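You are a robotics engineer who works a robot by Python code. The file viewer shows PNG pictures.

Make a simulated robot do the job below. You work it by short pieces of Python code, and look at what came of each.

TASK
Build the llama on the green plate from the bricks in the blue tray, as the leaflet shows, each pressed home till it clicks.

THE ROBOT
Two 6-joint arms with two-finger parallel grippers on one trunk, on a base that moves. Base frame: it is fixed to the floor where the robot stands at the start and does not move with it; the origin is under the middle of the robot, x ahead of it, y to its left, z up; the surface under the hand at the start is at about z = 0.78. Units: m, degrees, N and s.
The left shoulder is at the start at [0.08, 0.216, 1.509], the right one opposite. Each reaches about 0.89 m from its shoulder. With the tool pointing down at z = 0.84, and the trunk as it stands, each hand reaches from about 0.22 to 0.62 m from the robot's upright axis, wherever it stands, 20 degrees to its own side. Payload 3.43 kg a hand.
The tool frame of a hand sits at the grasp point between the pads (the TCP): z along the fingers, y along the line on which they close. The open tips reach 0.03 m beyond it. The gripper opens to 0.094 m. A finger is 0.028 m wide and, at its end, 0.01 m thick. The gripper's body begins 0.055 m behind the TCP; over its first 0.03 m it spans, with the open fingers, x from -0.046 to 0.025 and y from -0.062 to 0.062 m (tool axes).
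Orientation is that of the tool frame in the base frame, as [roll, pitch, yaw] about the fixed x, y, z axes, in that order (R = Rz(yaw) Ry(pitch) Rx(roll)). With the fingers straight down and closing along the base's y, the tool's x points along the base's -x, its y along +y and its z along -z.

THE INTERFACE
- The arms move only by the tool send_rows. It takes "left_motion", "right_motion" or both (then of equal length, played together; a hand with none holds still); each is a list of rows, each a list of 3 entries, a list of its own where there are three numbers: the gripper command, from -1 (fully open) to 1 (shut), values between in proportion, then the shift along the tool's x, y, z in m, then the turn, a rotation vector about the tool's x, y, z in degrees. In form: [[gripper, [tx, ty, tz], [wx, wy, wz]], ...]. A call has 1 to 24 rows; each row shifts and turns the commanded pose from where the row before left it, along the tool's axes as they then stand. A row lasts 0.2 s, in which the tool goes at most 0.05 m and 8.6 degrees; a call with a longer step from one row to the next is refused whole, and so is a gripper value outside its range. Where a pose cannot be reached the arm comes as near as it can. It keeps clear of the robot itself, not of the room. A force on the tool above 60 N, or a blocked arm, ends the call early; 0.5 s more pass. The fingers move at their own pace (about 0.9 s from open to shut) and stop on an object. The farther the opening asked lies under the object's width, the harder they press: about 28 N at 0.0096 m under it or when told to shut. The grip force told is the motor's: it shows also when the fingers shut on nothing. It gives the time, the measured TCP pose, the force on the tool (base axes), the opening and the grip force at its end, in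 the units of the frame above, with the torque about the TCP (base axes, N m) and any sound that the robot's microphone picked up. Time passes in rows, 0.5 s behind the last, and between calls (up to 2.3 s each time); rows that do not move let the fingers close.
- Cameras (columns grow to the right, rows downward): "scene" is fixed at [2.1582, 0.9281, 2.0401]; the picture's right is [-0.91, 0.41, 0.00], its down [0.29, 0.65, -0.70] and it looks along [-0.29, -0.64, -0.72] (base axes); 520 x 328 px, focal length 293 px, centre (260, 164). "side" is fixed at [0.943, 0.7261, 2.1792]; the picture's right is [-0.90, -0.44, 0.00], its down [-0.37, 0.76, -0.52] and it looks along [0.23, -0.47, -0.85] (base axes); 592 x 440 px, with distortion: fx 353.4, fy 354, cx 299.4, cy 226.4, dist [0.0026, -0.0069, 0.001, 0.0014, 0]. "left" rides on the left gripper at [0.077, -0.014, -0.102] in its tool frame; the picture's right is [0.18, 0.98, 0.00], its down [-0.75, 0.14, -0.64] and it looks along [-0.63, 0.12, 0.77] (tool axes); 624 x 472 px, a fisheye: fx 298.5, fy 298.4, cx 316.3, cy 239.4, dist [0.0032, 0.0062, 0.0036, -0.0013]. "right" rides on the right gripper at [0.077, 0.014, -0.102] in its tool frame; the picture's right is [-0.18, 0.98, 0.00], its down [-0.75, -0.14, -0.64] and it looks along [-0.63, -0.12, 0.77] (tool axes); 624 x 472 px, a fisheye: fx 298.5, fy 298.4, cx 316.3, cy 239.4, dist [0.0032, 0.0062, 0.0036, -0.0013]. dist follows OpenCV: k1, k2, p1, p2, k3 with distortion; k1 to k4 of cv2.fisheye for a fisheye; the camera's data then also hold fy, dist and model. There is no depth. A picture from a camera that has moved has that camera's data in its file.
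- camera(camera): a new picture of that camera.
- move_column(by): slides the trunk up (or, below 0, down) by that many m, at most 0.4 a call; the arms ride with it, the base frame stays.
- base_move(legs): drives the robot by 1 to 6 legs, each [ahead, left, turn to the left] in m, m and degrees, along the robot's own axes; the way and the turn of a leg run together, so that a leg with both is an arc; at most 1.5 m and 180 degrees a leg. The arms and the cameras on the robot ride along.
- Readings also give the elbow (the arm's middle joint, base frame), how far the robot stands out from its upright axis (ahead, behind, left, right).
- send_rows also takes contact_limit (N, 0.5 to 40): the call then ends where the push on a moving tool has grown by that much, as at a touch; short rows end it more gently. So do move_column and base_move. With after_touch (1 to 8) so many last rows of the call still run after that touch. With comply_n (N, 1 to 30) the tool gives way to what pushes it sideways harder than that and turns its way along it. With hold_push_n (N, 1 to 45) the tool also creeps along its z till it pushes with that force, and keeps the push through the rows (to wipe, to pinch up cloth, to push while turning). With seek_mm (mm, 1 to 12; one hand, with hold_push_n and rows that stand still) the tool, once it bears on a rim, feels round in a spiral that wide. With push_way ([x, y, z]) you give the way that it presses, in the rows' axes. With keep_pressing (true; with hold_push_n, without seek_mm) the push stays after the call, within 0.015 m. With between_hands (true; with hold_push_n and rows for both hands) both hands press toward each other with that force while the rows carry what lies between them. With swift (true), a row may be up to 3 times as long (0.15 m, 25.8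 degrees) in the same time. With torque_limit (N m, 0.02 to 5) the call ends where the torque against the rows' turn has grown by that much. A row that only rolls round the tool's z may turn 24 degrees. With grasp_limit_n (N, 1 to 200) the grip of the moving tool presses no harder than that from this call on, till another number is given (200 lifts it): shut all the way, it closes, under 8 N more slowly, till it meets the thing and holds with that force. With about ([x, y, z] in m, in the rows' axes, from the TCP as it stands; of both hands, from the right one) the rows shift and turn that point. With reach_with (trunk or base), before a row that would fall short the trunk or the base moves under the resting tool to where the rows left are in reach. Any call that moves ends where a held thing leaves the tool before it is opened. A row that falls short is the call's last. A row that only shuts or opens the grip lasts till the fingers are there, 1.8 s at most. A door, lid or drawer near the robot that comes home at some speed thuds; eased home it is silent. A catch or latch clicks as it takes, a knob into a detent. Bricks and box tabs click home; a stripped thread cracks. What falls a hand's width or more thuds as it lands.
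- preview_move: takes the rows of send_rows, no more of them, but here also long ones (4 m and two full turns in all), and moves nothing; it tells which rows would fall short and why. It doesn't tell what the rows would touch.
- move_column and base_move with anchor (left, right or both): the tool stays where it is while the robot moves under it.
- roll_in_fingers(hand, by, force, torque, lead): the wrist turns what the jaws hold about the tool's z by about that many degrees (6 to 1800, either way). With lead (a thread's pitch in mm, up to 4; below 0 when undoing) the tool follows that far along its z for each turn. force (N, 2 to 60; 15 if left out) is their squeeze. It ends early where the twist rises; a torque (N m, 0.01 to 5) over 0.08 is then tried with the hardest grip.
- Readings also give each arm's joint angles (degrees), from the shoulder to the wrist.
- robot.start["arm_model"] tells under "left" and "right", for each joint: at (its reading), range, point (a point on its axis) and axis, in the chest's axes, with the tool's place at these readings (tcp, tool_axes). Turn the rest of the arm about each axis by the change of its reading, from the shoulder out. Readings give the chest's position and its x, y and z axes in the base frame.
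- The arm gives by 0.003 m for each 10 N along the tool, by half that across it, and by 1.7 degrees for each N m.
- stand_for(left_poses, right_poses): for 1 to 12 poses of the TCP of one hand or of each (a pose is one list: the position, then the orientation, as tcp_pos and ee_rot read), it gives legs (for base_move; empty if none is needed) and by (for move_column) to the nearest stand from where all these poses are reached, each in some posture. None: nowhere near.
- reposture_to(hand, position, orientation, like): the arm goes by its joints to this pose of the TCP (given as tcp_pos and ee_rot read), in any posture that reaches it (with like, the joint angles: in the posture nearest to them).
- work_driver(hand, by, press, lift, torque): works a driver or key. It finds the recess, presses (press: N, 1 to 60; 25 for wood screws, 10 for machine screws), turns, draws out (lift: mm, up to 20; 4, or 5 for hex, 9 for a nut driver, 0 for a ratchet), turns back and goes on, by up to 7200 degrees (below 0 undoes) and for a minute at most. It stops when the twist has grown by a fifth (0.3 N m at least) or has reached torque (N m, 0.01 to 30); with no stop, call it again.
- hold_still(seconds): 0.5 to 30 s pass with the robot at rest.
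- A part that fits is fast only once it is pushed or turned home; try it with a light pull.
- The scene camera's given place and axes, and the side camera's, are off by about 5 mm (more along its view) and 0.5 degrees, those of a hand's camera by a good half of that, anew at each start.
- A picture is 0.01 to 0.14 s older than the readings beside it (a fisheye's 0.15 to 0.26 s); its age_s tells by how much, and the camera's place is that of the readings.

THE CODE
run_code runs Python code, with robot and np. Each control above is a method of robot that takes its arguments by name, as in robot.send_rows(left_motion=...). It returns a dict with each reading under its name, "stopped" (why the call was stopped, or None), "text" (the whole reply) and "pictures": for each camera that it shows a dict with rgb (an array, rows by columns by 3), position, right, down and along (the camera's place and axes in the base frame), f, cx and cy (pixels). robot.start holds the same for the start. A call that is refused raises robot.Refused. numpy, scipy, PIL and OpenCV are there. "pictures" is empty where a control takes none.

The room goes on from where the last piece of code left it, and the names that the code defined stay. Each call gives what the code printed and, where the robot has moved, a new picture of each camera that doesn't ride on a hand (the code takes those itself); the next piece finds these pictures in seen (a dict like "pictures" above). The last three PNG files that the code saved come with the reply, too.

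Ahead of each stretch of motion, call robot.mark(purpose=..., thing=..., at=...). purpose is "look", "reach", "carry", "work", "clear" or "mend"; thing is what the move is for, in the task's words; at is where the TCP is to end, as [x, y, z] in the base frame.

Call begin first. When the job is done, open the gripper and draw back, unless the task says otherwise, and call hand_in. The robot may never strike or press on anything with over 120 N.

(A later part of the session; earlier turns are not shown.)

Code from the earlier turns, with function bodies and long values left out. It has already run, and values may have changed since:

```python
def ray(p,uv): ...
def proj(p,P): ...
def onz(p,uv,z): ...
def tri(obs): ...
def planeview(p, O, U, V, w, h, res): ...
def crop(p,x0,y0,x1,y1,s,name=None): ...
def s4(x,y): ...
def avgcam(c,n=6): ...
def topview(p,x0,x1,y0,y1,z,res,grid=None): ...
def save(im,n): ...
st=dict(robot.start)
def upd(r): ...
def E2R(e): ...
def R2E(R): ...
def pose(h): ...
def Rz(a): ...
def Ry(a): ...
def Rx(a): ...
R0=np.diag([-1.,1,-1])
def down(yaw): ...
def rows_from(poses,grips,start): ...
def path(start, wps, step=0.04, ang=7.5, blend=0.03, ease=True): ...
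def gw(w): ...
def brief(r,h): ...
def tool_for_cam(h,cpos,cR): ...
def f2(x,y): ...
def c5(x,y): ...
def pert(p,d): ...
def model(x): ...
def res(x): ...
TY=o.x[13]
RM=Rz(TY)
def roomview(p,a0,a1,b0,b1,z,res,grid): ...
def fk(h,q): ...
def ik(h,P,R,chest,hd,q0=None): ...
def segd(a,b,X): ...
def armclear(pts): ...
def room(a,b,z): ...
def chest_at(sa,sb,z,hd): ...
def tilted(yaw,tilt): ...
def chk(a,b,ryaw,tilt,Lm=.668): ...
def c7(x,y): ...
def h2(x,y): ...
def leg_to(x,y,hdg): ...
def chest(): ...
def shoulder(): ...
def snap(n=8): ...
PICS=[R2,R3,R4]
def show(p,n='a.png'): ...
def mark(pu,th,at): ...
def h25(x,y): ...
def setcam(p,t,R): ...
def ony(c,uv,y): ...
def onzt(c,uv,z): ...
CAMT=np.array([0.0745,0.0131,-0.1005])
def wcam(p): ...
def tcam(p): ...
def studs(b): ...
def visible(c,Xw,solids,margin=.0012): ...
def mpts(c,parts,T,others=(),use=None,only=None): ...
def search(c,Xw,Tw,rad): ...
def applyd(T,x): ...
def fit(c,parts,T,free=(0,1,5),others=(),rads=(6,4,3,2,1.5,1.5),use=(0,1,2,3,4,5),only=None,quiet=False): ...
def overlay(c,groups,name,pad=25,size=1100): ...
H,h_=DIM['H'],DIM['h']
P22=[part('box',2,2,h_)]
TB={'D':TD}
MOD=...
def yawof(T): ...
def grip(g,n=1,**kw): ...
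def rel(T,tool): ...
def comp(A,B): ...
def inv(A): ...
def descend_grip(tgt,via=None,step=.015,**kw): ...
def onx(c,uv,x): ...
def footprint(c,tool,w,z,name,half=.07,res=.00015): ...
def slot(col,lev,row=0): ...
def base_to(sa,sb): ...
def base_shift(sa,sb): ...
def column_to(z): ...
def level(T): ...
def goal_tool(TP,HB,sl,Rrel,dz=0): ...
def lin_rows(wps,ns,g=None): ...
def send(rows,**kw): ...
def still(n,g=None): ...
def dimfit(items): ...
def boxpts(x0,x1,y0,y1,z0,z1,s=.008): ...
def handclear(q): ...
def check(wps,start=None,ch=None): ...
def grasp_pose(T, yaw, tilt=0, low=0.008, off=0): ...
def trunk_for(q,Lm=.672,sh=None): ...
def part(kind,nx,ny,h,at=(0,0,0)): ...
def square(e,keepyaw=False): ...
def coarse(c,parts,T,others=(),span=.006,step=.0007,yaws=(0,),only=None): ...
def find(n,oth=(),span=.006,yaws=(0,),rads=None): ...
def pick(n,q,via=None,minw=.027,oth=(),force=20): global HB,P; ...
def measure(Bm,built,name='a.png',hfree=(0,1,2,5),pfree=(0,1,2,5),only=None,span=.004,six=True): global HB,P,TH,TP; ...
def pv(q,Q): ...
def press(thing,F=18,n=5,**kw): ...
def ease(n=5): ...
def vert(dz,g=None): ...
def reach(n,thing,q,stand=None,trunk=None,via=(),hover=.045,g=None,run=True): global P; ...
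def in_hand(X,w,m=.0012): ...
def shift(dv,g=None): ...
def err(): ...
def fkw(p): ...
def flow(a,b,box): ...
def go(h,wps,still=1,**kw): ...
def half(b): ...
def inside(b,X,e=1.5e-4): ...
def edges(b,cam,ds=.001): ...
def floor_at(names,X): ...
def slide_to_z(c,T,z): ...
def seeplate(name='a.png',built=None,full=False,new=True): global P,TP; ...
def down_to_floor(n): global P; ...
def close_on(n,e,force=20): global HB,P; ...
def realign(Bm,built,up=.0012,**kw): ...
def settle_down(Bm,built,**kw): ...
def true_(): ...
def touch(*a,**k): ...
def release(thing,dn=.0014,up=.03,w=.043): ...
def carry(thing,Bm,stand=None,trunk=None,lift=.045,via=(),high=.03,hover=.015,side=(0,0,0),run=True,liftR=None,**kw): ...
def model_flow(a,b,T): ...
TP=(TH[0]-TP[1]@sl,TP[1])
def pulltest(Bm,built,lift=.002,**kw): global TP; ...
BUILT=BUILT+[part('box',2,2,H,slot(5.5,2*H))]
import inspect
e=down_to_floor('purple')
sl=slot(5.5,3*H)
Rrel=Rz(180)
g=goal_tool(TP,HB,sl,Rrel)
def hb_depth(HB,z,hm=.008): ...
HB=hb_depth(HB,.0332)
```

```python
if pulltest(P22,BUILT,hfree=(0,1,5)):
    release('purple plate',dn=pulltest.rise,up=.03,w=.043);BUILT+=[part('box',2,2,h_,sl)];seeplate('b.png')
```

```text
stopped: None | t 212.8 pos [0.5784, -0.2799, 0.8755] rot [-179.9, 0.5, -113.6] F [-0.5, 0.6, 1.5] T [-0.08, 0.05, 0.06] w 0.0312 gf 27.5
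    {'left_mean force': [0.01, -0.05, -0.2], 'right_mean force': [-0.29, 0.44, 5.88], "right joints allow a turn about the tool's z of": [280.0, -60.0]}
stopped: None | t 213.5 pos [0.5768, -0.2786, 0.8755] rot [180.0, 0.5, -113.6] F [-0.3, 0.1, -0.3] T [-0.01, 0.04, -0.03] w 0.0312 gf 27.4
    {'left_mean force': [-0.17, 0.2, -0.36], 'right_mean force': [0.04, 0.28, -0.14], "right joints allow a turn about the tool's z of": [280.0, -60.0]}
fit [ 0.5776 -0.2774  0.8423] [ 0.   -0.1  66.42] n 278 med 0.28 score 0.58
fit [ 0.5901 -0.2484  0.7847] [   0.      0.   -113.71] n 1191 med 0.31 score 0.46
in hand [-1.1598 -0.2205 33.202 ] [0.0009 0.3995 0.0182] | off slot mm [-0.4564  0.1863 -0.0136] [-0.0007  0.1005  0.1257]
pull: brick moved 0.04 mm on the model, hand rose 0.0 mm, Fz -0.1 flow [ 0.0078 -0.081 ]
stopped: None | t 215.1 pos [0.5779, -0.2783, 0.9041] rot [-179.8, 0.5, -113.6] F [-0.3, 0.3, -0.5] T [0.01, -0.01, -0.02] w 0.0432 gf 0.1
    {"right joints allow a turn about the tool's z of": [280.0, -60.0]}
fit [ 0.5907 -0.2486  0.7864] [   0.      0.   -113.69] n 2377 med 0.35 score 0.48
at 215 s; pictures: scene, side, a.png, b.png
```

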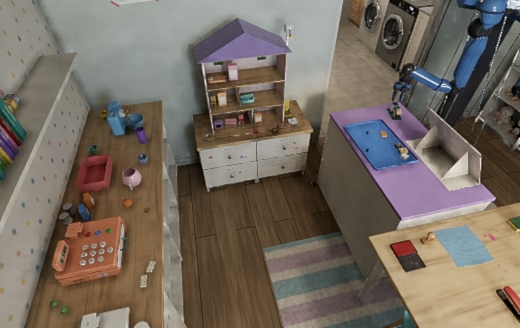

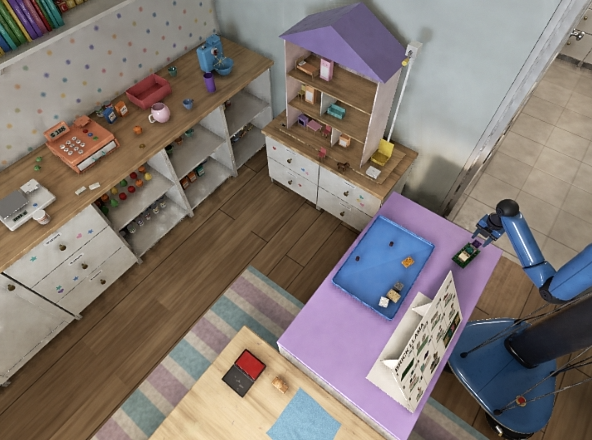

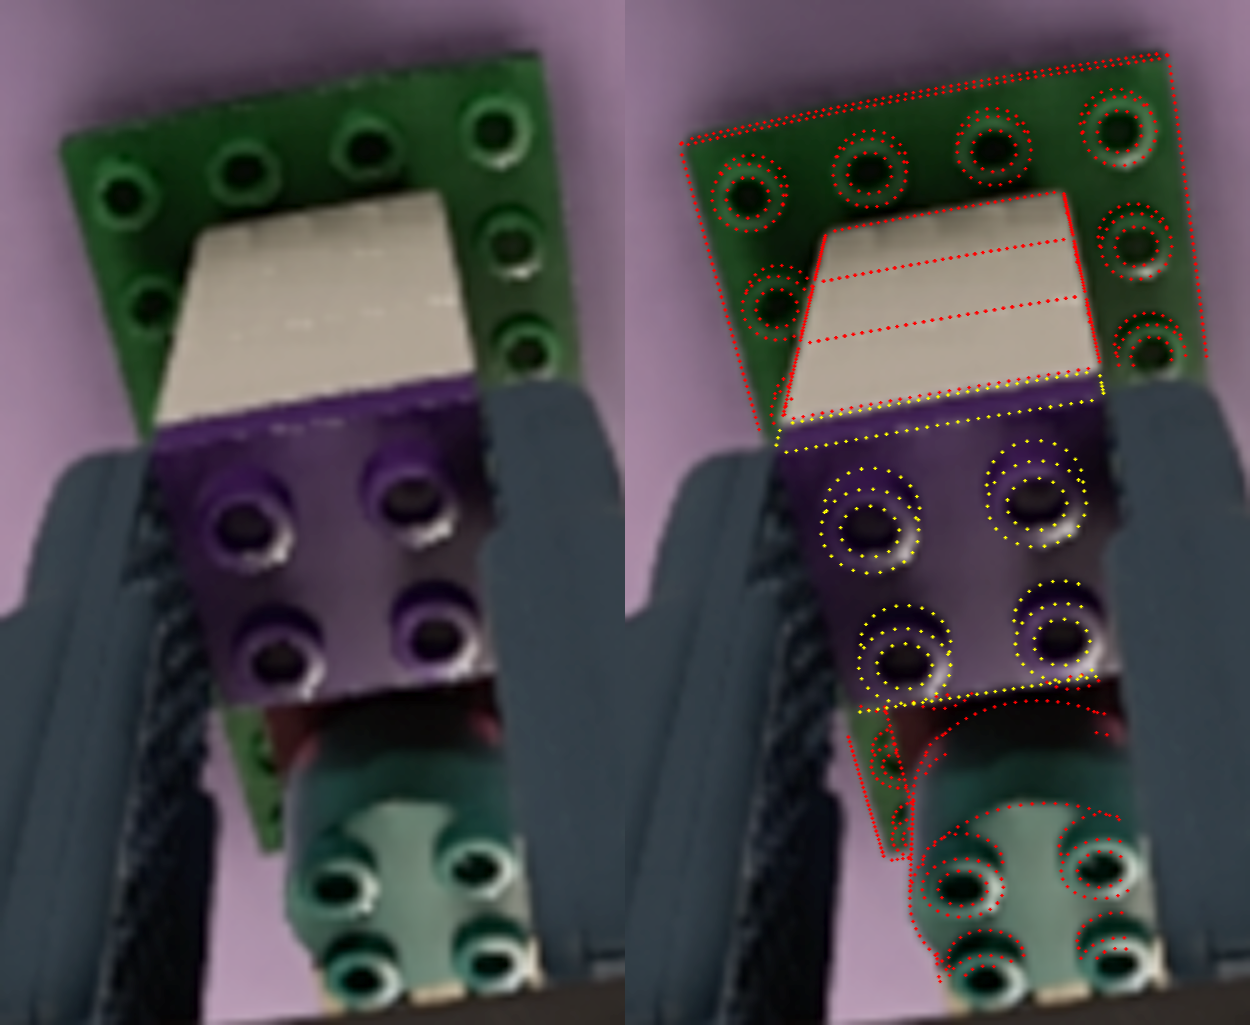

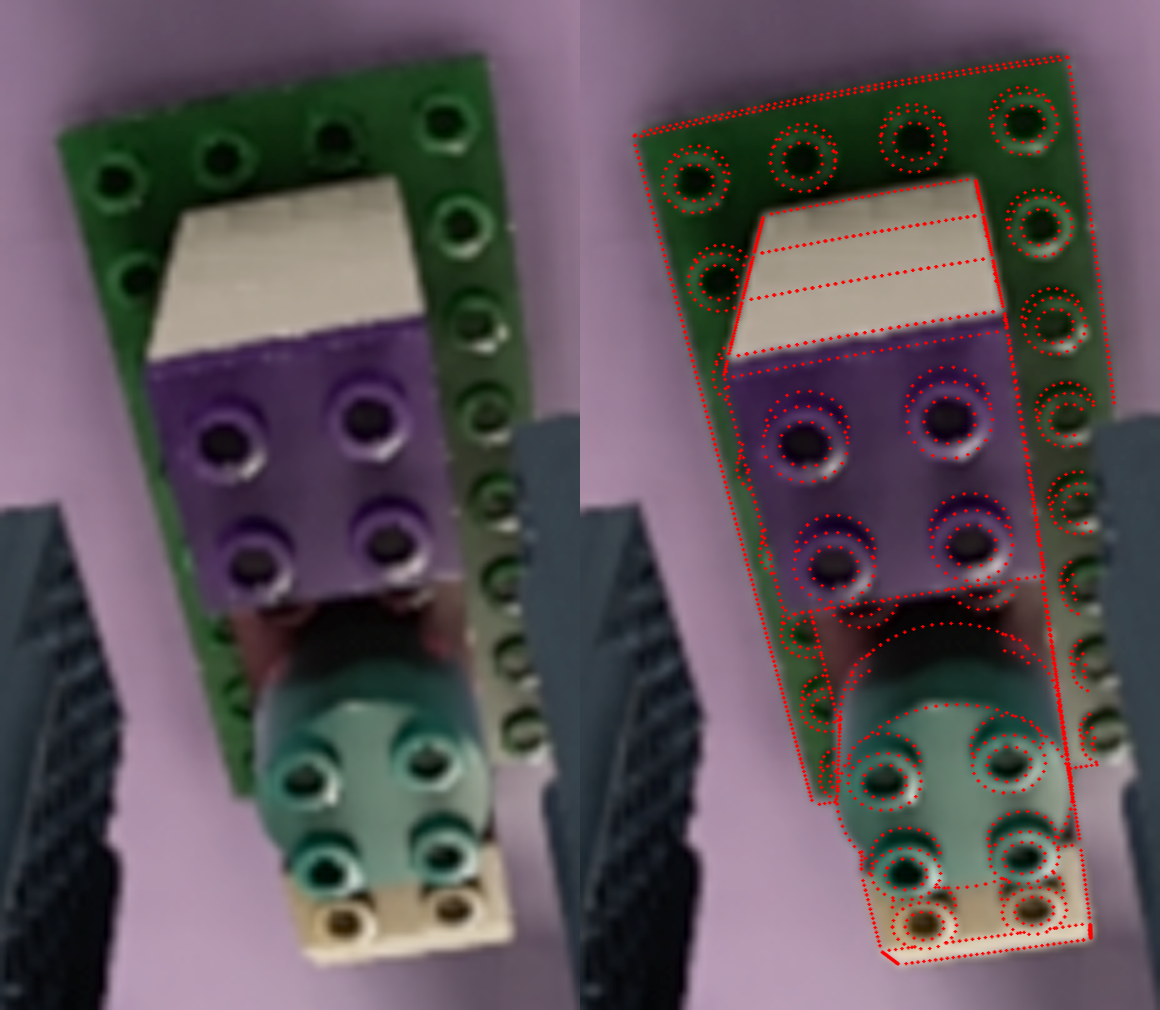

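```python
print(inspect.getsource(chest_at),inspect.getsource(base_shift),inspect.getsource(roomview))
hh=chest()[1]
for n,yw in(('A',94.),('tan',73.9)):
  for sb in(-.10,-.14,-.18,-.22,-.26):
    out=[]
    for tilt in(12,16,20,24,28):
        q=grasp_pose(TB[n],yw,tilt,.005);sh=room(.385,sb,1.3);d,tz=trunk_for(q,sh=sh);tz=min(tz,1.45)
        cc=chest_at(.385,sb,tz,hh);s=ik('right',*q,cc,hh);qh=(q[0]+[0,0,.04],q[1]);s2=ik('right',*qh,cc,hh)
        out.append('t%d z%.2f arm %.3f/%.3f hand %.3f e%.0f'%(tilt,tz,armclear(s[1]),armclear(s2[1]),min(handclear(q),handclear(qh)),s[2]))
    print(n,sb,' | '.join(out))
```

```text
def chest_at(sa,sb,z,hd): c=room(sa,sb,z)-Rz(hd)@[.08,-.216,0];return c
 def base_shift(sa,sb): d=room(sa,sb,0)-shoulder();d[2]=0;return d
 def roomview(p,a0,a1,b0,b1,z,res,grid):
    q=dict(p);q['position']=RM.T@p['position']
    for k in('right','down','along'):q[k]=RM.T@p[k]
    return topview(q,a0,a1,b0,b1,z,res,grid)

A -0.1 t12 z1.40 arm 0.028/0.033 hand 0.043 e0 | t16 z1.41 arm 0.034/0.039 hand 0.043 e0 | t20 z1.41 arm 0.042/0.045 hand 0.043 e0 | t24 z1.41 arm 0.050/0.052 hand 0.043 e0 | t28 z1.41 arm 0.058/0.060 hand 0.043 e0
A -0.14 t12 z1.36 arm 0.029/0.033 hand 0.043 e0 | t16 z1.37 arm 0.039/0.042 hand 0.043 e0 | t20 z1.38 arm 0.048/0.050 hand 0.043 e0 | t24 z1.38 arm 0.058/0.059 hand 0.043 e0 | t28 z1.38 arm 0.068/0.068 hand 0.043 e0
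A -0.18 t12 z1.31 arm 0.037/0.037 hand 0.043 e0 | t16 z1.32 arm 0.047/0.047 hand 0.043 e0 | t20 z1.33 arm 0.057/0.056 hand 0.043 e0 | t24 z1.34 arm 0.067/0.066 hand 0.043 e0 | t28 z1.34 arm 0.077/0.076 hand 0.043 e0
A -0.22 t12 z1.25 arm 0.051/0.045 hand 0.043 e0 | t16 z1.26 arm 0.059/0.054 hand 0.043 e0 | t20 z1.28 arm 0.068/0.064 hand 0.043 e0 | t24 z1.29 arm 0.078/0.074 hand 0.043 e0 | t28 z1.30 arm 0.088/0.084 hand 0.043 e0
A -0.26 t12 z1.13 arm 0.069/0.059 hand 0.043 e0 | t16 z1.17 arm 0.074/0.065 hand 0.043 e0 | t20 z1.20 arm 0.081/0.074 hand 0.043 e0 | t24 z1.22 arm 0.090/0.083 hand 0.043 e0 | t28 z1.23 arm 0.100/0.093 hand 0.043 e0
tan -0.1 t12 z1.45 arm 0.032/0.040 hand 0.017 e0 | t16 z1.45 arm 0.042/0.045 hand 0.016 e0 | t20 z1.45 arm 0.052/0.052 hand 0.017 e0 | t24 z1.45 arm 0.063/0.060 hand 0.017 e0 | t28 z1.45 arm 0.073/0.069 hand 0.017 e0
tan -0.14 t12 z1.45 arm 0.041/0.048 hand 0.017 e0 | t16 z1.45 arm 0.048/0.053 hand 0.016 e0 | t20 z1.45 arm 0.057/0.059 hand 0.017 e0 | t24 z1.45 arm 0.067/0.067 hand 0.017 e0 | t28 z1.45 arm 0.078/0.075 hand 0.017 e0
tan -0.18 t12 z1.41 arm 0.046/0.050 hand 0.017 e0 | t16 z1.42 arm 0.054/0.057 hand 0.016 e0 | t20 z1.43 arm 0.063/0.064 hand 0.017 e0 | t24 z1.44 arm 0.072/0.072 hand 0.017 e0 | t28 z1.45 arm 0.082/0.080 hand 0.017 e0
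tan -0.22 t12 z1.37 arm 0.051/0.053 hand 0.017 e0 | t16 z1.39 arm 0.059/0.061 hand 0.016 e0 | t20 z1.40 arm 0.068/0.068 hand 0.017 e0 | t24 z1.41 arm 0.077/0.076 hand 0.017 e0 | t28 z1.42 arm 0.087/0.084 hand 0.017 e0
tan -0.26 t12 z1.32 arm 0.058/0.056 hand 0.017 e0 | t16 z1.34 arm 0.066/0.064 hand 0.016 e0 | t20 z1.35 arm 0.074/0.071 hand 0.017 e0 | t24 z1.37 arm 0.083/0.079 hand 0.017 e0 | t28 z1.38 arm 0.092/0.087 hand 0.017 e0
at 215 s; pictures: none, as the robot has not moved
```

```python
print({k:v for k,v in st.items() if 'stands' in k or 'left_tcp' in k or 'elbow' in k}, RM.T@pose('left')[0])
im=roomview(seen['side'],-.5,1.1,-1.0,.6,0.0,.002,.2);save(im,'a.png')
im=roomview(seen['scene'],-.8,1.1,-1.3,.6,0.0,.0024,.2);save(im,'c.png')
# latest hand picture that shows A well
best=[]
for i,p in enumerate(PICS):
    try:
        c=wcam(p);uv=proj(c,TB['A'][0][None]+[0,0,.02])[0];d=np.linalg.norm(TB['A'][0]-c['position'])
        if 20<uv[0]<600 and 20<uv[1]<290 and (TB['A'][0]-c['position'])@c['along']>0: best.append((i,round(d,3),uv.round()))
    except Exception as ex: pass
print(len(PICS),best)
```

```text
{'left_tcp_pos': [0.1386, 0.3921, 0.8841], 'left_elbow': [-0.0105, 0.1156, 1.027], 'right_elbow': [0.3413, -0.0769, 1.0282], 'stands out': [0.447, 0.39, 0.349, 0.538]} [0.0608 0.4114 0.8841]
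89 [(3, np.float64(0.437), array([477., 239.])), (20, np.float64(0.198), array([412., 129.])), (21, np.float64(0.159), array([430., 185.])), (22, np.float64(0.158), array([431., 184.])), (32, np.float64(0.251), array([382., 264.])), (52, np.float64(0.219), array([550.,  91.])), (53, np.float64(0.192), array([594., 117.])), (54, np.float64(0.19), array([592., 115.])), (71, np.float64(0.328), array([594., 217.]))]
at 215 s; pictures: a.png, c.png
```

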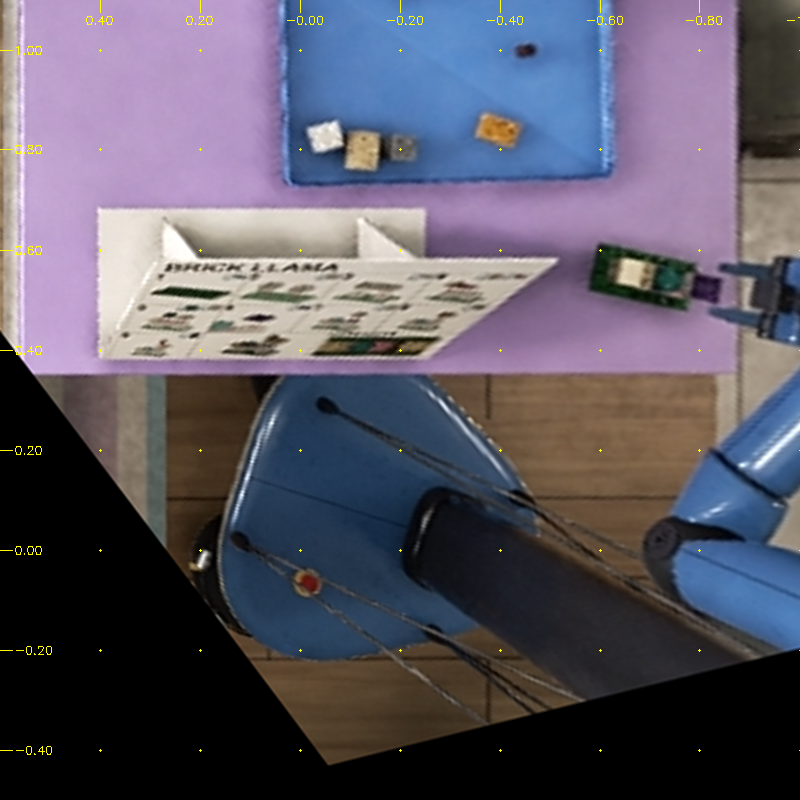

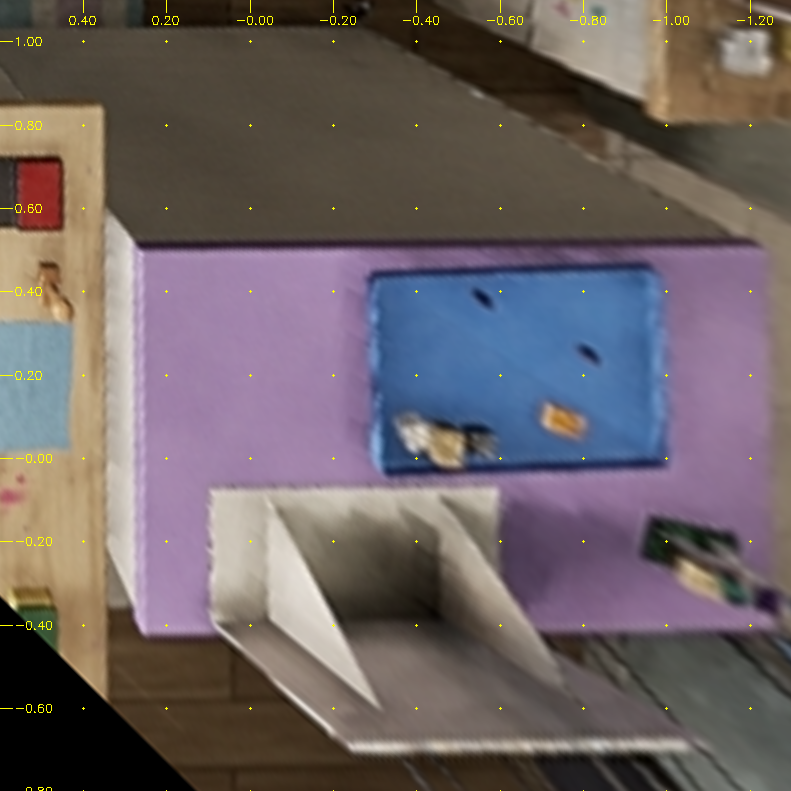

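```python
def fingerpts(q,w):
    X=np.array([[x,s*y,z] for s in(1,-1) for x in np.linspace(-.014,.014,15) for y in np.linspace(w/2,w/2+.011,6) for z in np.linspace(-.01,.0315,18)])
    return X@q[1].T+q[0]
def boxd(X,Bm,T):
    L=(X-T[0])@T[1];out=[]
    for b in Bm:
        l=L-b['at'];d=np.abs(l-[0,0,b['h']/2])-[b['nx']*.008,b['ny']*.008,b['h']/2]
        if b['kind']=='round': d=np.c_[np.linalg.norm(l[:,:2],axis=1)-b['nx']*.008,d[:,2]]
        out.append((np.linalg.norm(np.maximum(d,0),axis=1)+np.minimum(d.max(1),0)).min())
        for i in range(b['nx']):
            for j in range(b['ny']):
                m=l-[(i-(b['nx']-1)/2)*.016,(j-(b['ny']-1)/2)*.016,b['h']+.002];d=np.c_[np.linalg.norm(m[:,:2],axis=1)-.0048,abs(m[:,2])-.002]
                out.append((np.linalg.norm(np.maximum(d,0),axis=1)+np.minimum(d.max(1),0)).min())
    return min(out)
for off in(0,-.002,-.004):
    q=grasp_pose(TB['A'],94,21,.005,off);print(off,rel(TB['A'],q)[0]*1000,[round(1000*boxd(fingerpts((q[0]+[0,0,dz],q[1]),.042),MOD['tan'],TB['tan']),1) for dz in(0,.005,.01,.02)])
q=grasp_pose(TB['tan'],73.9,21,.005,0);print([round(1000*boxd(fingerpts((q[0]+[0,0,dz],q[1]),.057),MOD['grey'],TB['grey']),1) for dz in(0,.005,.01,.02)],(fingerpts(q,.057)@RM)[:,0].min())
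footprint(wcam(PICS[22]),grasp_pose(TB['A'],94,21,.005,0),.042,.802,'a.png')
footprint(wcam(PICS[54]),q,.057,.790,'b.png')
```

```text
0 [ 6.8713  0.     37.9003] [np.float64(7.6), np.float64(9.3), np.float64(11.0), np.float64(14.3)]
-0.002 [ 8.7384  0.     37.1835] [np.float64(9.3), np.float64(11.0), np.float64(12.7), np.float64(16.1)]
-0.004 [10.6056  0.     36.4668] [np.float64(11.1), np.float64(12.8), np.float64(14.5), np.float64(17.9)]
[np.float64(15.0), np.float64(16.7), np.float64(18.5), np.float64(22.0)] 0.749033832601566
at 215 s; pictures: a.png, b.png
```

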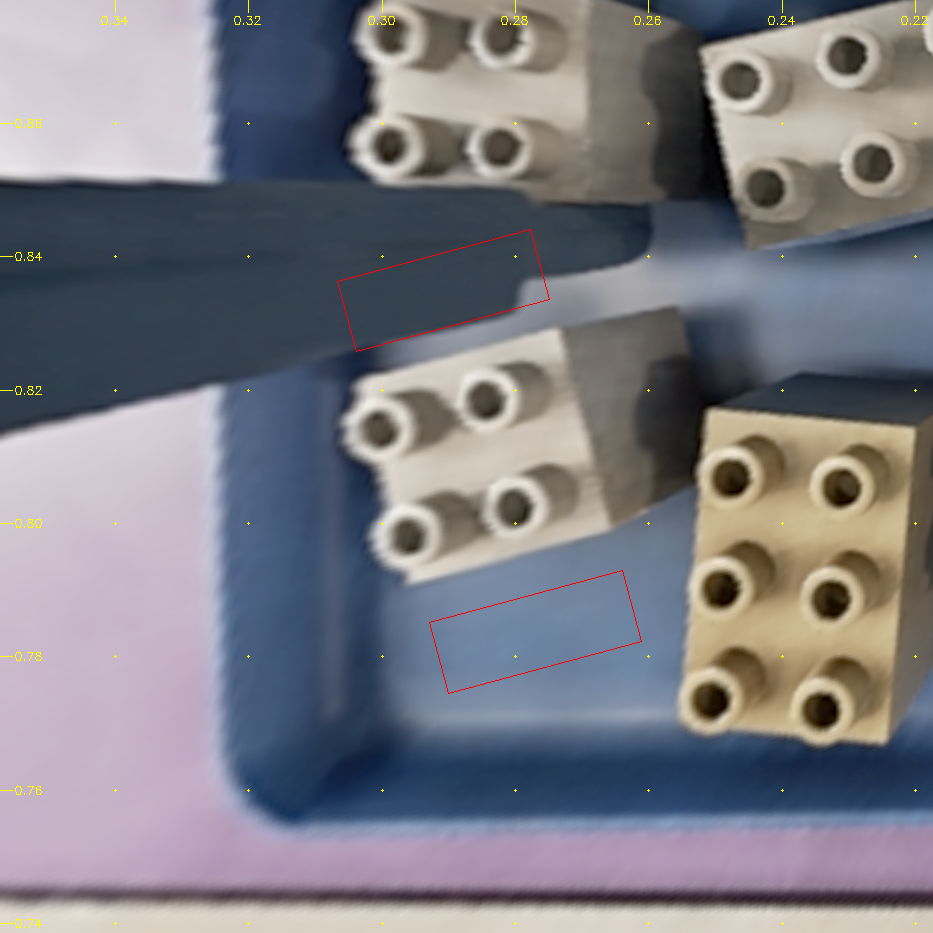

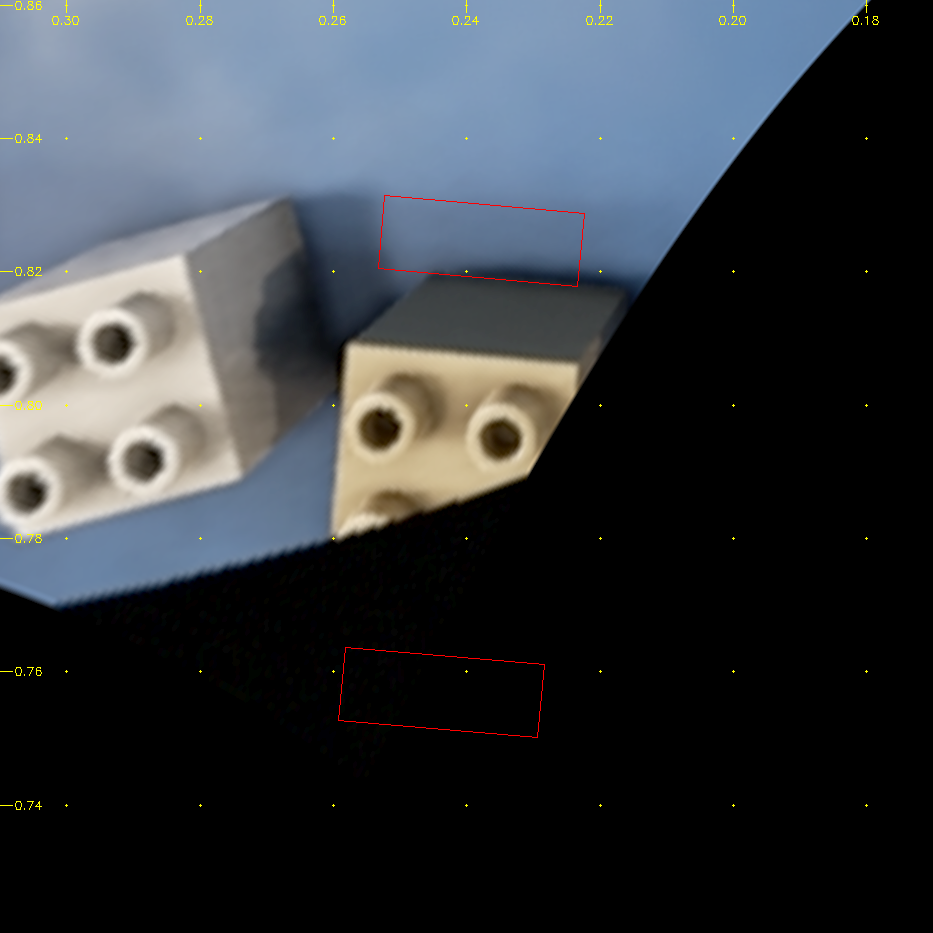

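```python
def llama_pts():
    X=[b['at']+[sx*b['nx']*.008,sy*b['ny']*.008,b['h']+.004] for b in BUILT for sx in(-1,0,1) for sy in(-1,1)]
    return np.array(X)@TP[1].T+TP[0]
def report(seq):
    S_=[ik('right',*q,cc,chest()[1]) for q,cc in seq];LL=llama_pts()
    print('hand %.3f forearm-leaflet %.3f arm-llama %.3f elbow z %.3f ikerr %.1f'%(min(handclear(q) for q,_ in seq),min(armclear(s[1]) for s in S_),min(min(segd(s[1][k],s[1][k+1],LL) for k in(2,3,4) if np.linalg.norm(s[1][k]-s[1][k+1])>1e-4) for s in S_),min(s[1][3][2] for s in S_),max(s[2] for s in S_)),np.min([s[0] for s in S_],0).round(),np.max([s[0] for s in S_],0).round())
cc,hh=chest();SB=(.383,-.235);c2=cc+base_shift(*SB)
qA=grasp_pose(TB['A'],94,21,.005,0);print(trunk_for(qA,sh=room(*SB,1.3)));tz=1.262
v1=(room(.79,-.01,.94),tilted(80,12));hov=(qA[0]+[0,0,.04+cc[2]-tz],qA[1])
report([(q,cc) for q in path(pose('right'),[v1])])
report([(v1,cc+(c2-cc)*t) for t in np.linspace(0,1,8)])
report([(q,c2) for q in path(v1,[(room(.815,.13,.975),tilted(88,18)),hov])])
report([((hov[0]-[0,0,d],hov[1]),c2-[0,0,d]) for d in np.linspace(0,cc[2]-tz,10)])
report([((qA[0]+[0,0,d],qA[1]),np.r_[c2[:2],tz]) for d in np.linspace(0,.04,5)])
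```

```text
(np.float64(0.6282082372729667), np.float64(1.250960173102647))
hand 0.144 forearm-leaflet 0.197 arm-llama 0.204 elbow z 1.026 ikerr 4.1 [  76.   -9.    0.  103.    1. -115. -105.] [  99.   12.    0.  122.   13. -112.  -89.]
hand 0.144 forearm-leaflet 0.197 arm-llama 0.201 elbow z 1.042 ikerr 0.0 [  48.   11.    0.   96.   12. -115.  -89.] [  76.   17.    0.  103.   13. -107.  -63.]
hand 0.054 forearm-leaflet 0.136 arm-llama 0.210 elbow z 1.058 ikerr 0.0 [  28.   18.    0.   41.   12. -107.  -62.] [ 47.  52.   0.  94.  18. -83. -60.]
hand 0.043 forearm-leaflet 0.069 arm-llama 0.224 elbow z 1.069 ikerr 0.0 [ 28.  52.   0.  41.  18. -83. -61.] [ 28.  52.   0.  41.  18. -83. -61.]
hand 0.043 forearm-leaflet 0.069 arm-llama 0.224 elbow z 1.069 ikerr 0.0 [ 28.  52.   0.  30.  18. -83. -64.] [ 28.  54.   0.  41.  19. -74. -61.]
at 215 s; pictures: none, as the robot has not moved
```

```python
mark('reach','white 2x2 brick for the upper neck',qA[0])
v1=(room(.79,-.01,.925),tilted(80,12))
if go('right',[v1],preview=True) and not go('right',[v1],step=.045,g=gw(.042),still=0)['stopped']:
    c=chest_at(*SB,0,chest()[1]);lg=leg_to(c[0],c[1],chest()[1]);lg[2]=0.
    r=upd(robot.base_move(legs=[lg],anchor='right'));brief(r,'right');print('shoulder',RM.T@shoulder(),chest()[1]-TY,RM.T@pose('right')[0],trunk_for(qA))
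```

```text
8 every row is in reach | forearm axis to leaflet 0.196
stopped: None | t 216.9 pos [0.7727, -0.1618, 0.9249] rot [179.5, 12.1, -100.1] F [0.2, 0.1, -0.4] T [-0.01, 0.05, 0.01] w 0.0432 gf 0.0
    {"right joints allow a turn about the tool's z of": [260.0, -80.0]}
stopped: None | t 221.6 pos [0.7737, -0.1625, 0.9249] rot [179.7, 12.0, -100.1] F [-0.4, -0.4, -0.9] T [0.0, 0.01, 0.03] w 0.0432 gf 0.1
shoulder [ 0.3824 -0.2344  1.3894] 72.23507535510694 [ 0.7905 -0.011   0.9249] (np.float64(0.6282248114755276), np.float64(1.250916533675341))
at 222 s; pictures: scene, side
```

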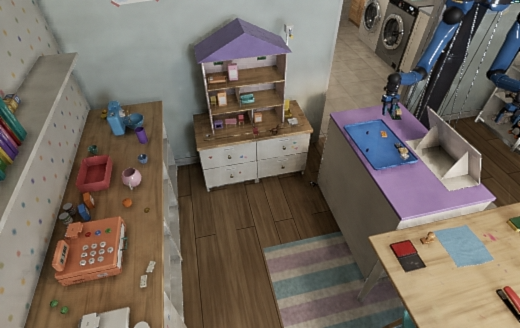

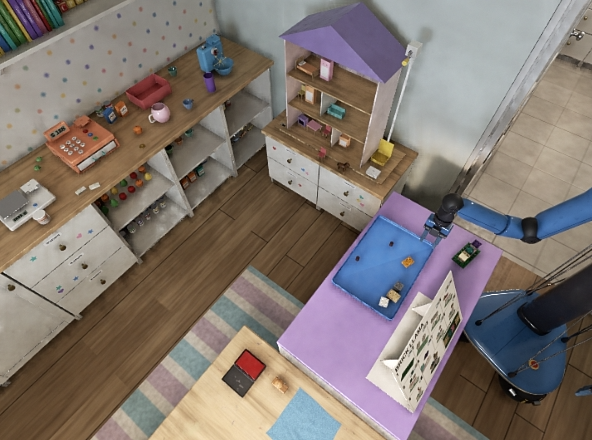

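```python
P=snap();Pv=P;show(P,'c.png')
print(reach('A','white 2x2 brick for the upper neck',qA,None,1.246,via=[(room(.815,.13,.975),tilted(88,18))],hover=.04))
c=wcam(P);find('tan');find('grey')
qA=grasp_pose(TB['A'],yawof(TB['A']),21,.005,0)
footprint(c,qA,.043,.802,'a.png')
```

```text
hand clear 0.055 forearm axis 0.141 ikerr 0.0 min pitch 17.8 min elbow 45 end q [ 28.  52.   0.  45.  18. -86. -60.]
hand clear 0.043 forearm axis 0.072 ikerr 0.0 min pitch 52.1 min elbow 36 end q [ 28.  53.   0.  36.  19. -78. -63.]
10 every row is in reach | forearm axis to leaflet 0.141
stopped: None | t 223.8 pos [0.8515, 0.118, 1.0038] rot [-179.8, 21.0, -85.9] F [0.6, -1.1, 0.0] T [-0.03, 0.02, -0.06] w 0.0432 gf 0.0
    {"right joints allow a turn about the tool's z of": [230.0, -110.0]}
stopped: None | t 226.1 pos [0.8509, 0.1175, 0.8598] rot [-179.8, 21.0, -85.9] F [-0.3, 0.0, 0.0] T [0.06, -0.03, 0.01] w 0.0432 gf 0.0
chest [0.1031, -0.2694, 1.2458]
A fit [0.8485 0.1243 0.782 ] [ 0.   0.  93.9] n 380 med 0.16 score 0.72
True
tan fit [0.8216 0.0811 0.7819] [  0.     0.   -16.05] n 576 med 0.15 score 0.70
grey fit [0.8163 0.0328 0.7826] [ 0.  0. 78.] n 16 med 0.04 score 0.96
at 226 s; pictures: scene, side, c.png, b.png, a.png
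```

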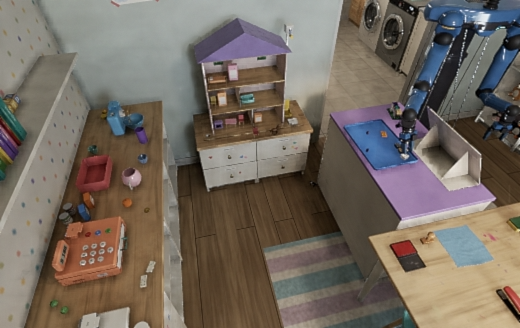

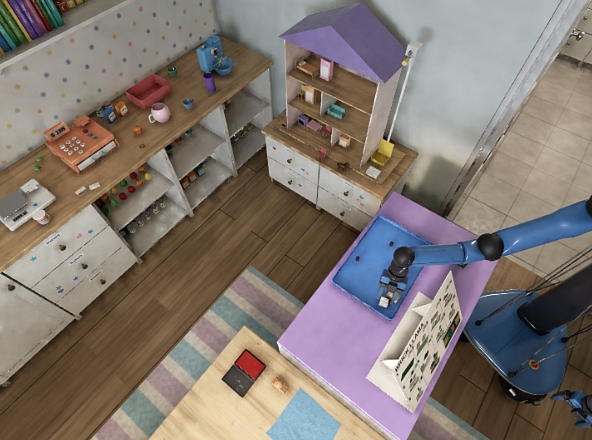

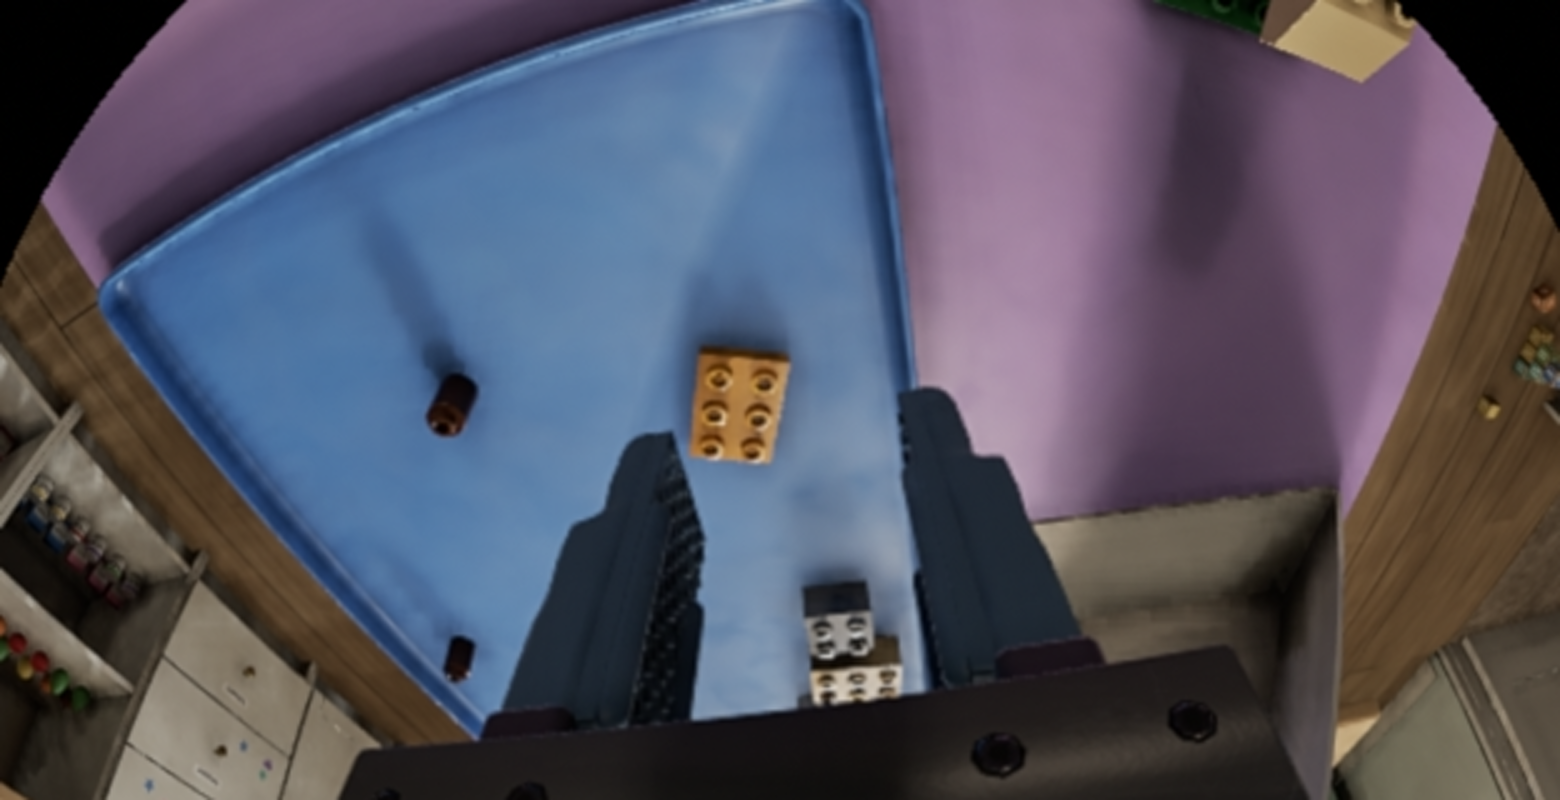

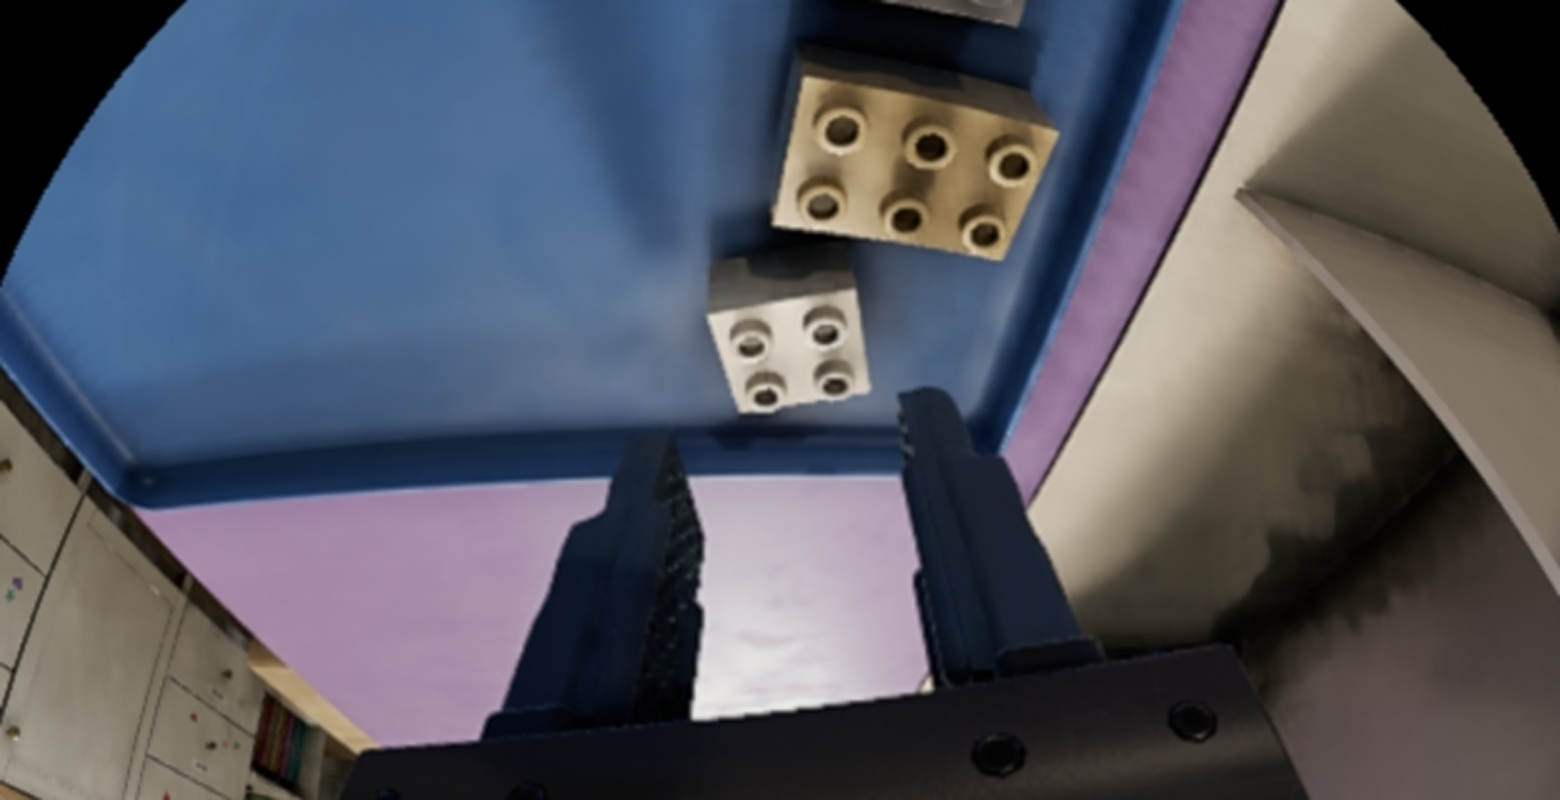

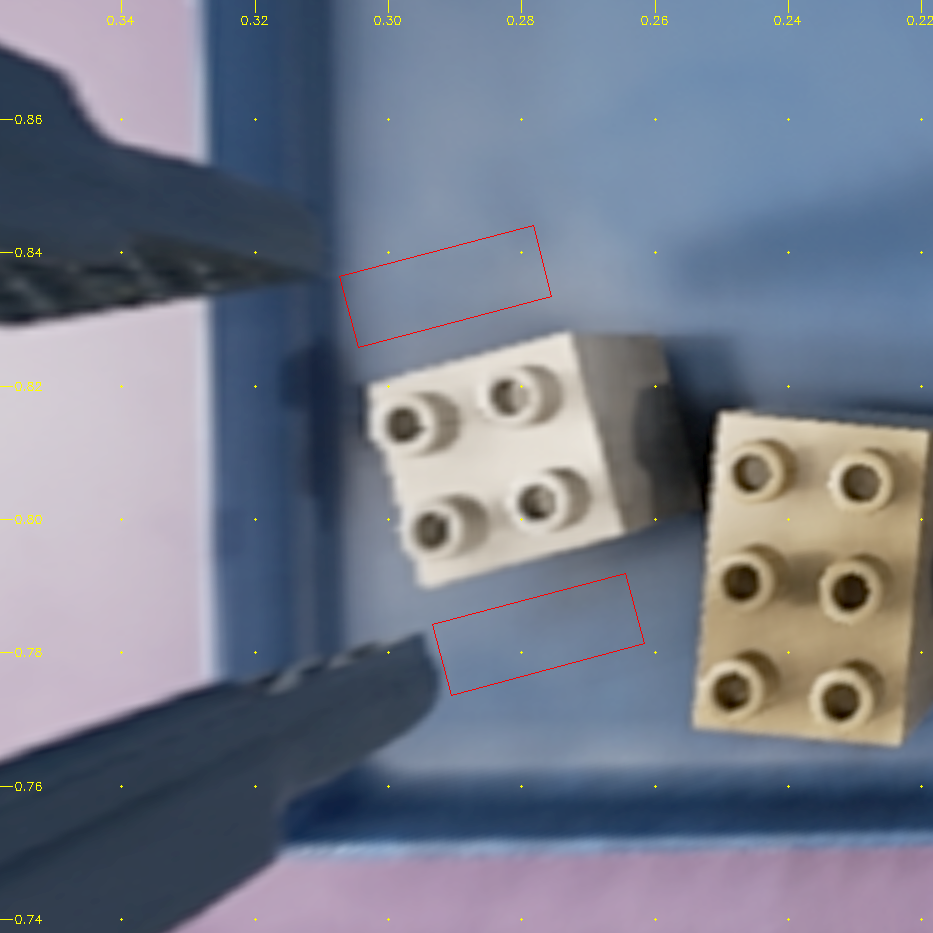

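```python
TB['grey']=(np.array([.817,.0328,.7825]),Rz(76.4));PA=P
ok=pick('A',qA,via=[(qA[0]+[0,0,.022],qA[1])],oth=('tan',));print(ok)
sl=slot(5.5,3*H+h_);Rrel=Rz(270)
g=goal_tool(TP,HB,sl,Rrel);print(g[0],R2E(g[1]))
carry('white 2x2 brick for the upper neck',MOD['A'],None,1.47,via=[(room(.80,.03,1.0),tilted(120,21)),(room(.69,-.13,.935),tilted(148,21))],run=False)
```

```text
stopped: None | t 228.6 pos [0.8492, 0.1173, 0.8193] rot [179.7, 21.3, -86.2] F [-0.1, -1.0, -0.6] T [0.05, 0.0, -0.02] w 0.0432 gf 0.2
    {'left_mean force': [-0.21, 0.13, 0.05], 'right_mean force': [0.23, 0.04, -0.11], "right joints allow a turn about the tool's z of": [230.0, -110.0]}
A fit [0.8494 0.1254 0.7818] [ 0.    0.   93.72] n 364 med 0.24 score 0.63
between fingers [ 6.1405 -0.9557 37.8776]
stopped: None | t 229.7 pos [0.8495, 0.1176, 0.8198] rot [179.7, 21.4, -86.3] F [0.1, -0.4, 2.1] T [0.03, 0.04, 0.01] w 0.031 gf 18.0
    {'left_mean force': [-0.19, 0.0, 0.2], 'right_mean force': [0.02, 0.05, 0.54], "right joints allow a turn about the tool's z of": [230.0, -110.0]}
fit [0.849  0.1255 0.7827] [ 0.28 -0.1  94.2 ] n 281 med 0.23 score 0.63
in hand [ 6.1594 -0.207  37.3863] [ 0.1527 21.3016  0.4185]
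True
[ 0.5849 -0.2813  0.8851] [-179.9993   21.3022  -24.0749]
hand clear 0.050 forearm axis 0.192 ikerr 8.1 min pitch -5.3 min elbow 42 end q [  63.   -5.    0.   99.    9. -114. -155.]
hand clear 0.247 forearm axis 0.332 ikerr 0.0 min pitch -5.3 min elbow 94 end q [  63.   -5.    0.   94.    8. -109. -156.]
at 230 s; pictures: scene, side, a.png
```

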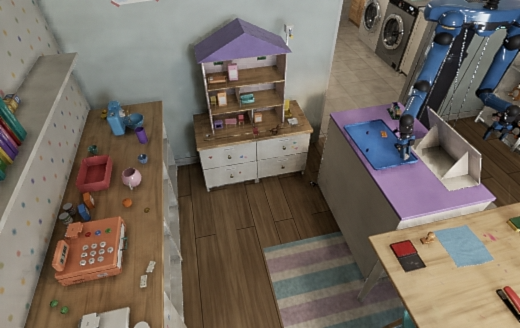

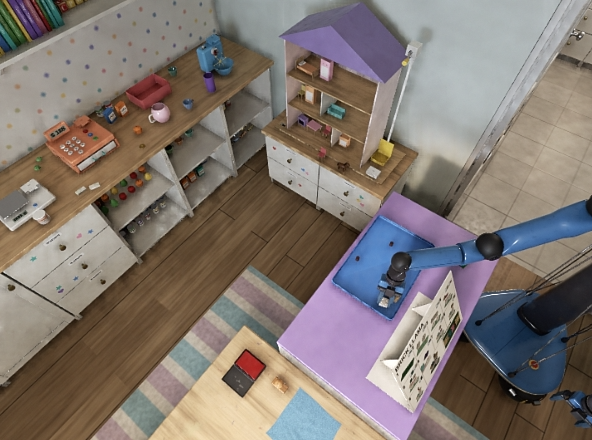

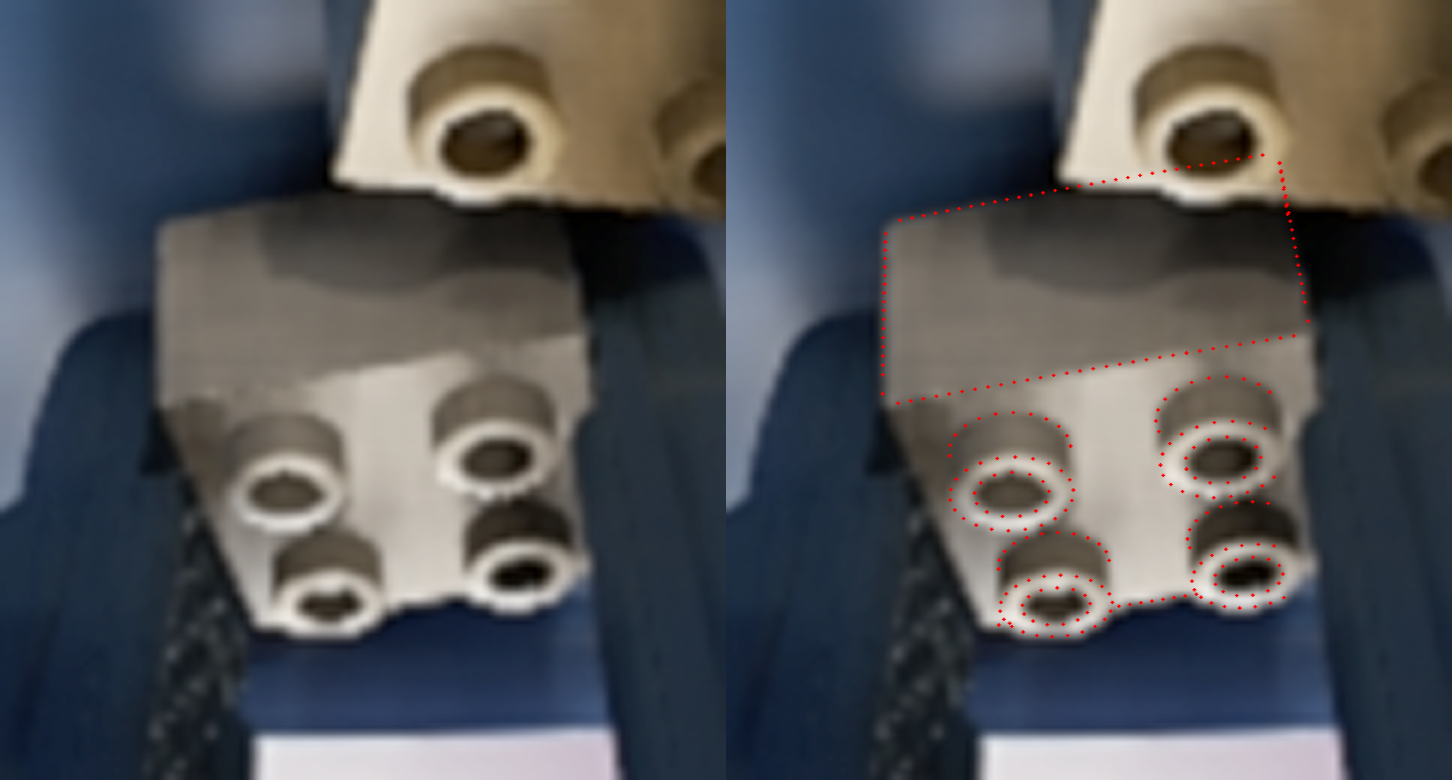

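```python
print([j['range'] for j in robot.start['arm_model']['right']['joints']] if 'joints' in robot.start['arm_model']['right'] else robot.start['arm_model']['right'])
VIA=[(room(.80,.03,1.0),tilted(120,21)),(room(.69,-.13,.93),tilted(148,21))]
carry('white 2x2 brick for the upper neck',MOD['A'],None,1.50,via=VIA,high=.028,run=False)
```

```text
{'at': [2.15, 10.0, 0.0, 104.03, 0.0, -114.04, -2.15], 'range': [[-107.0, 107.0], [-66.0, 124.0], [0.0, 0.0], [2.0, 147.0], [-164.0, 164.0], [-115.0, 115.0], [-172.0, 172.0]], 'point': [[0.0797, -0.2156, 0.1021], [0.0797, -0.2156, 0.0002], [0.0986, -0.2163, -0.1068], [0.1791, -0.2194, -0.3503], [0.2869, -0.2234, -0.3426], [0.484, -0.2308, -0.2546], [0.484, -0.2308, -0.3246]], 'axis': [[0.0002, 0.0, -1.0], [-0.0376, -0.9993, 0.0], [0.0, 0.0, 0.0], [-0.0376, -0.9993, 0.0], [0.9126, -0.0343, 0.4075], [-0.0376, -0.9993, 0.0001], [0.0002, -0.0001, -1.0]], 'slides': [False, False, False, False, False, False, False], 'tcp': [0.484, -0.2308, -0.4596], 'tool_axes': [[-1.0, 0.0, -0.0002], [0.0, 1.0, -0.0001], [0.0002, -0.0001, -1.0]]}
hand clear 0.062 forearm axis 0.214 ikerr 0.0 min pitch -4.9 min elbow 41 end q [  63.   -5.    0.   93.    8. -108. -156.]
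hand clear 0.247 forearm axis 0.332 ikerr 0.0 min pitch -4.9 min elbow 88 end q [  63.   -4.    0.   88.    8. -104. -157.]
at 230 s; pictures: none, as the robot has not moved
```

```python
print(carry('white 2x2 brick for the upper neck',MOD['A'],None,1.50,via=VIA,high=.028,hover=.013))
```

```text
hand clear 0.062 forearm axis 0.214 ikerr 0.0 min pitch -4.8 min elbow 41 end q [  63.   -5.    0.   93.    8. -108. -156.]
hand clear 0.247 forearm axis 0.332 ikerr 0.0 min pitch -4.9 min elbow 88 end q [  63.   -4.    0.   88.    8. -104. -157.]
stopped: None | t 233.4 pos [0.8504, 0.1164, 1.0725] rot [179.7, 21.2, -86.2] F [-0.7, -0.1, 0.3] T [-0.01, 0.0, 0.02] w 0.031 gf 18.3
chest [0.1036, -0.2673, 1.4994]
16 every row is in reach | forearm axis to leaflet 0.213
stopped: None | t 237.6 pos [0.5828, -0.2811, 0.9002] rot [-179.9, 21.0, -24.4] F [0.2, -0.6, -0.3] T [0.04, 0.01, 0.01] w 0.031 gf 18.6
    {'left_mean force': [0.3, 0.06, 0.09], 'right_mean force': [0.11, 0.22, -0.53], "right joints allow a turn about the tool's z of": [320.0, -10.0]}
fit [ 0.576  -0.2775  0.863 ] [ -0.09   0.3  155.91] n 291 med 0.26 score 0.58
fit [ 0.5764 -0.2773  0.863 ] [ -1.2    0.84 154.77] n 288 med 0.21 score 0.64
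fit [ 0.5899 -0.2491  0.7854] [   0.      0.   -113.65] n 2708 med 0.36 score 0.46
fit [ 0.59   -0.2493  0.7853] [   0.55   -0.24 -113.61] n 2821 med 0.35 score 0.50
in hand [ 6.2093 -0.3938 37.5019] [ 0.1357 21.3018  0.371 ] | off slot mm [-0.3912 -1.3119 13.5939] [ 0.3028  0.0906 -0.4387]
True
at 238 s; pictures: scene, side, a.png
```

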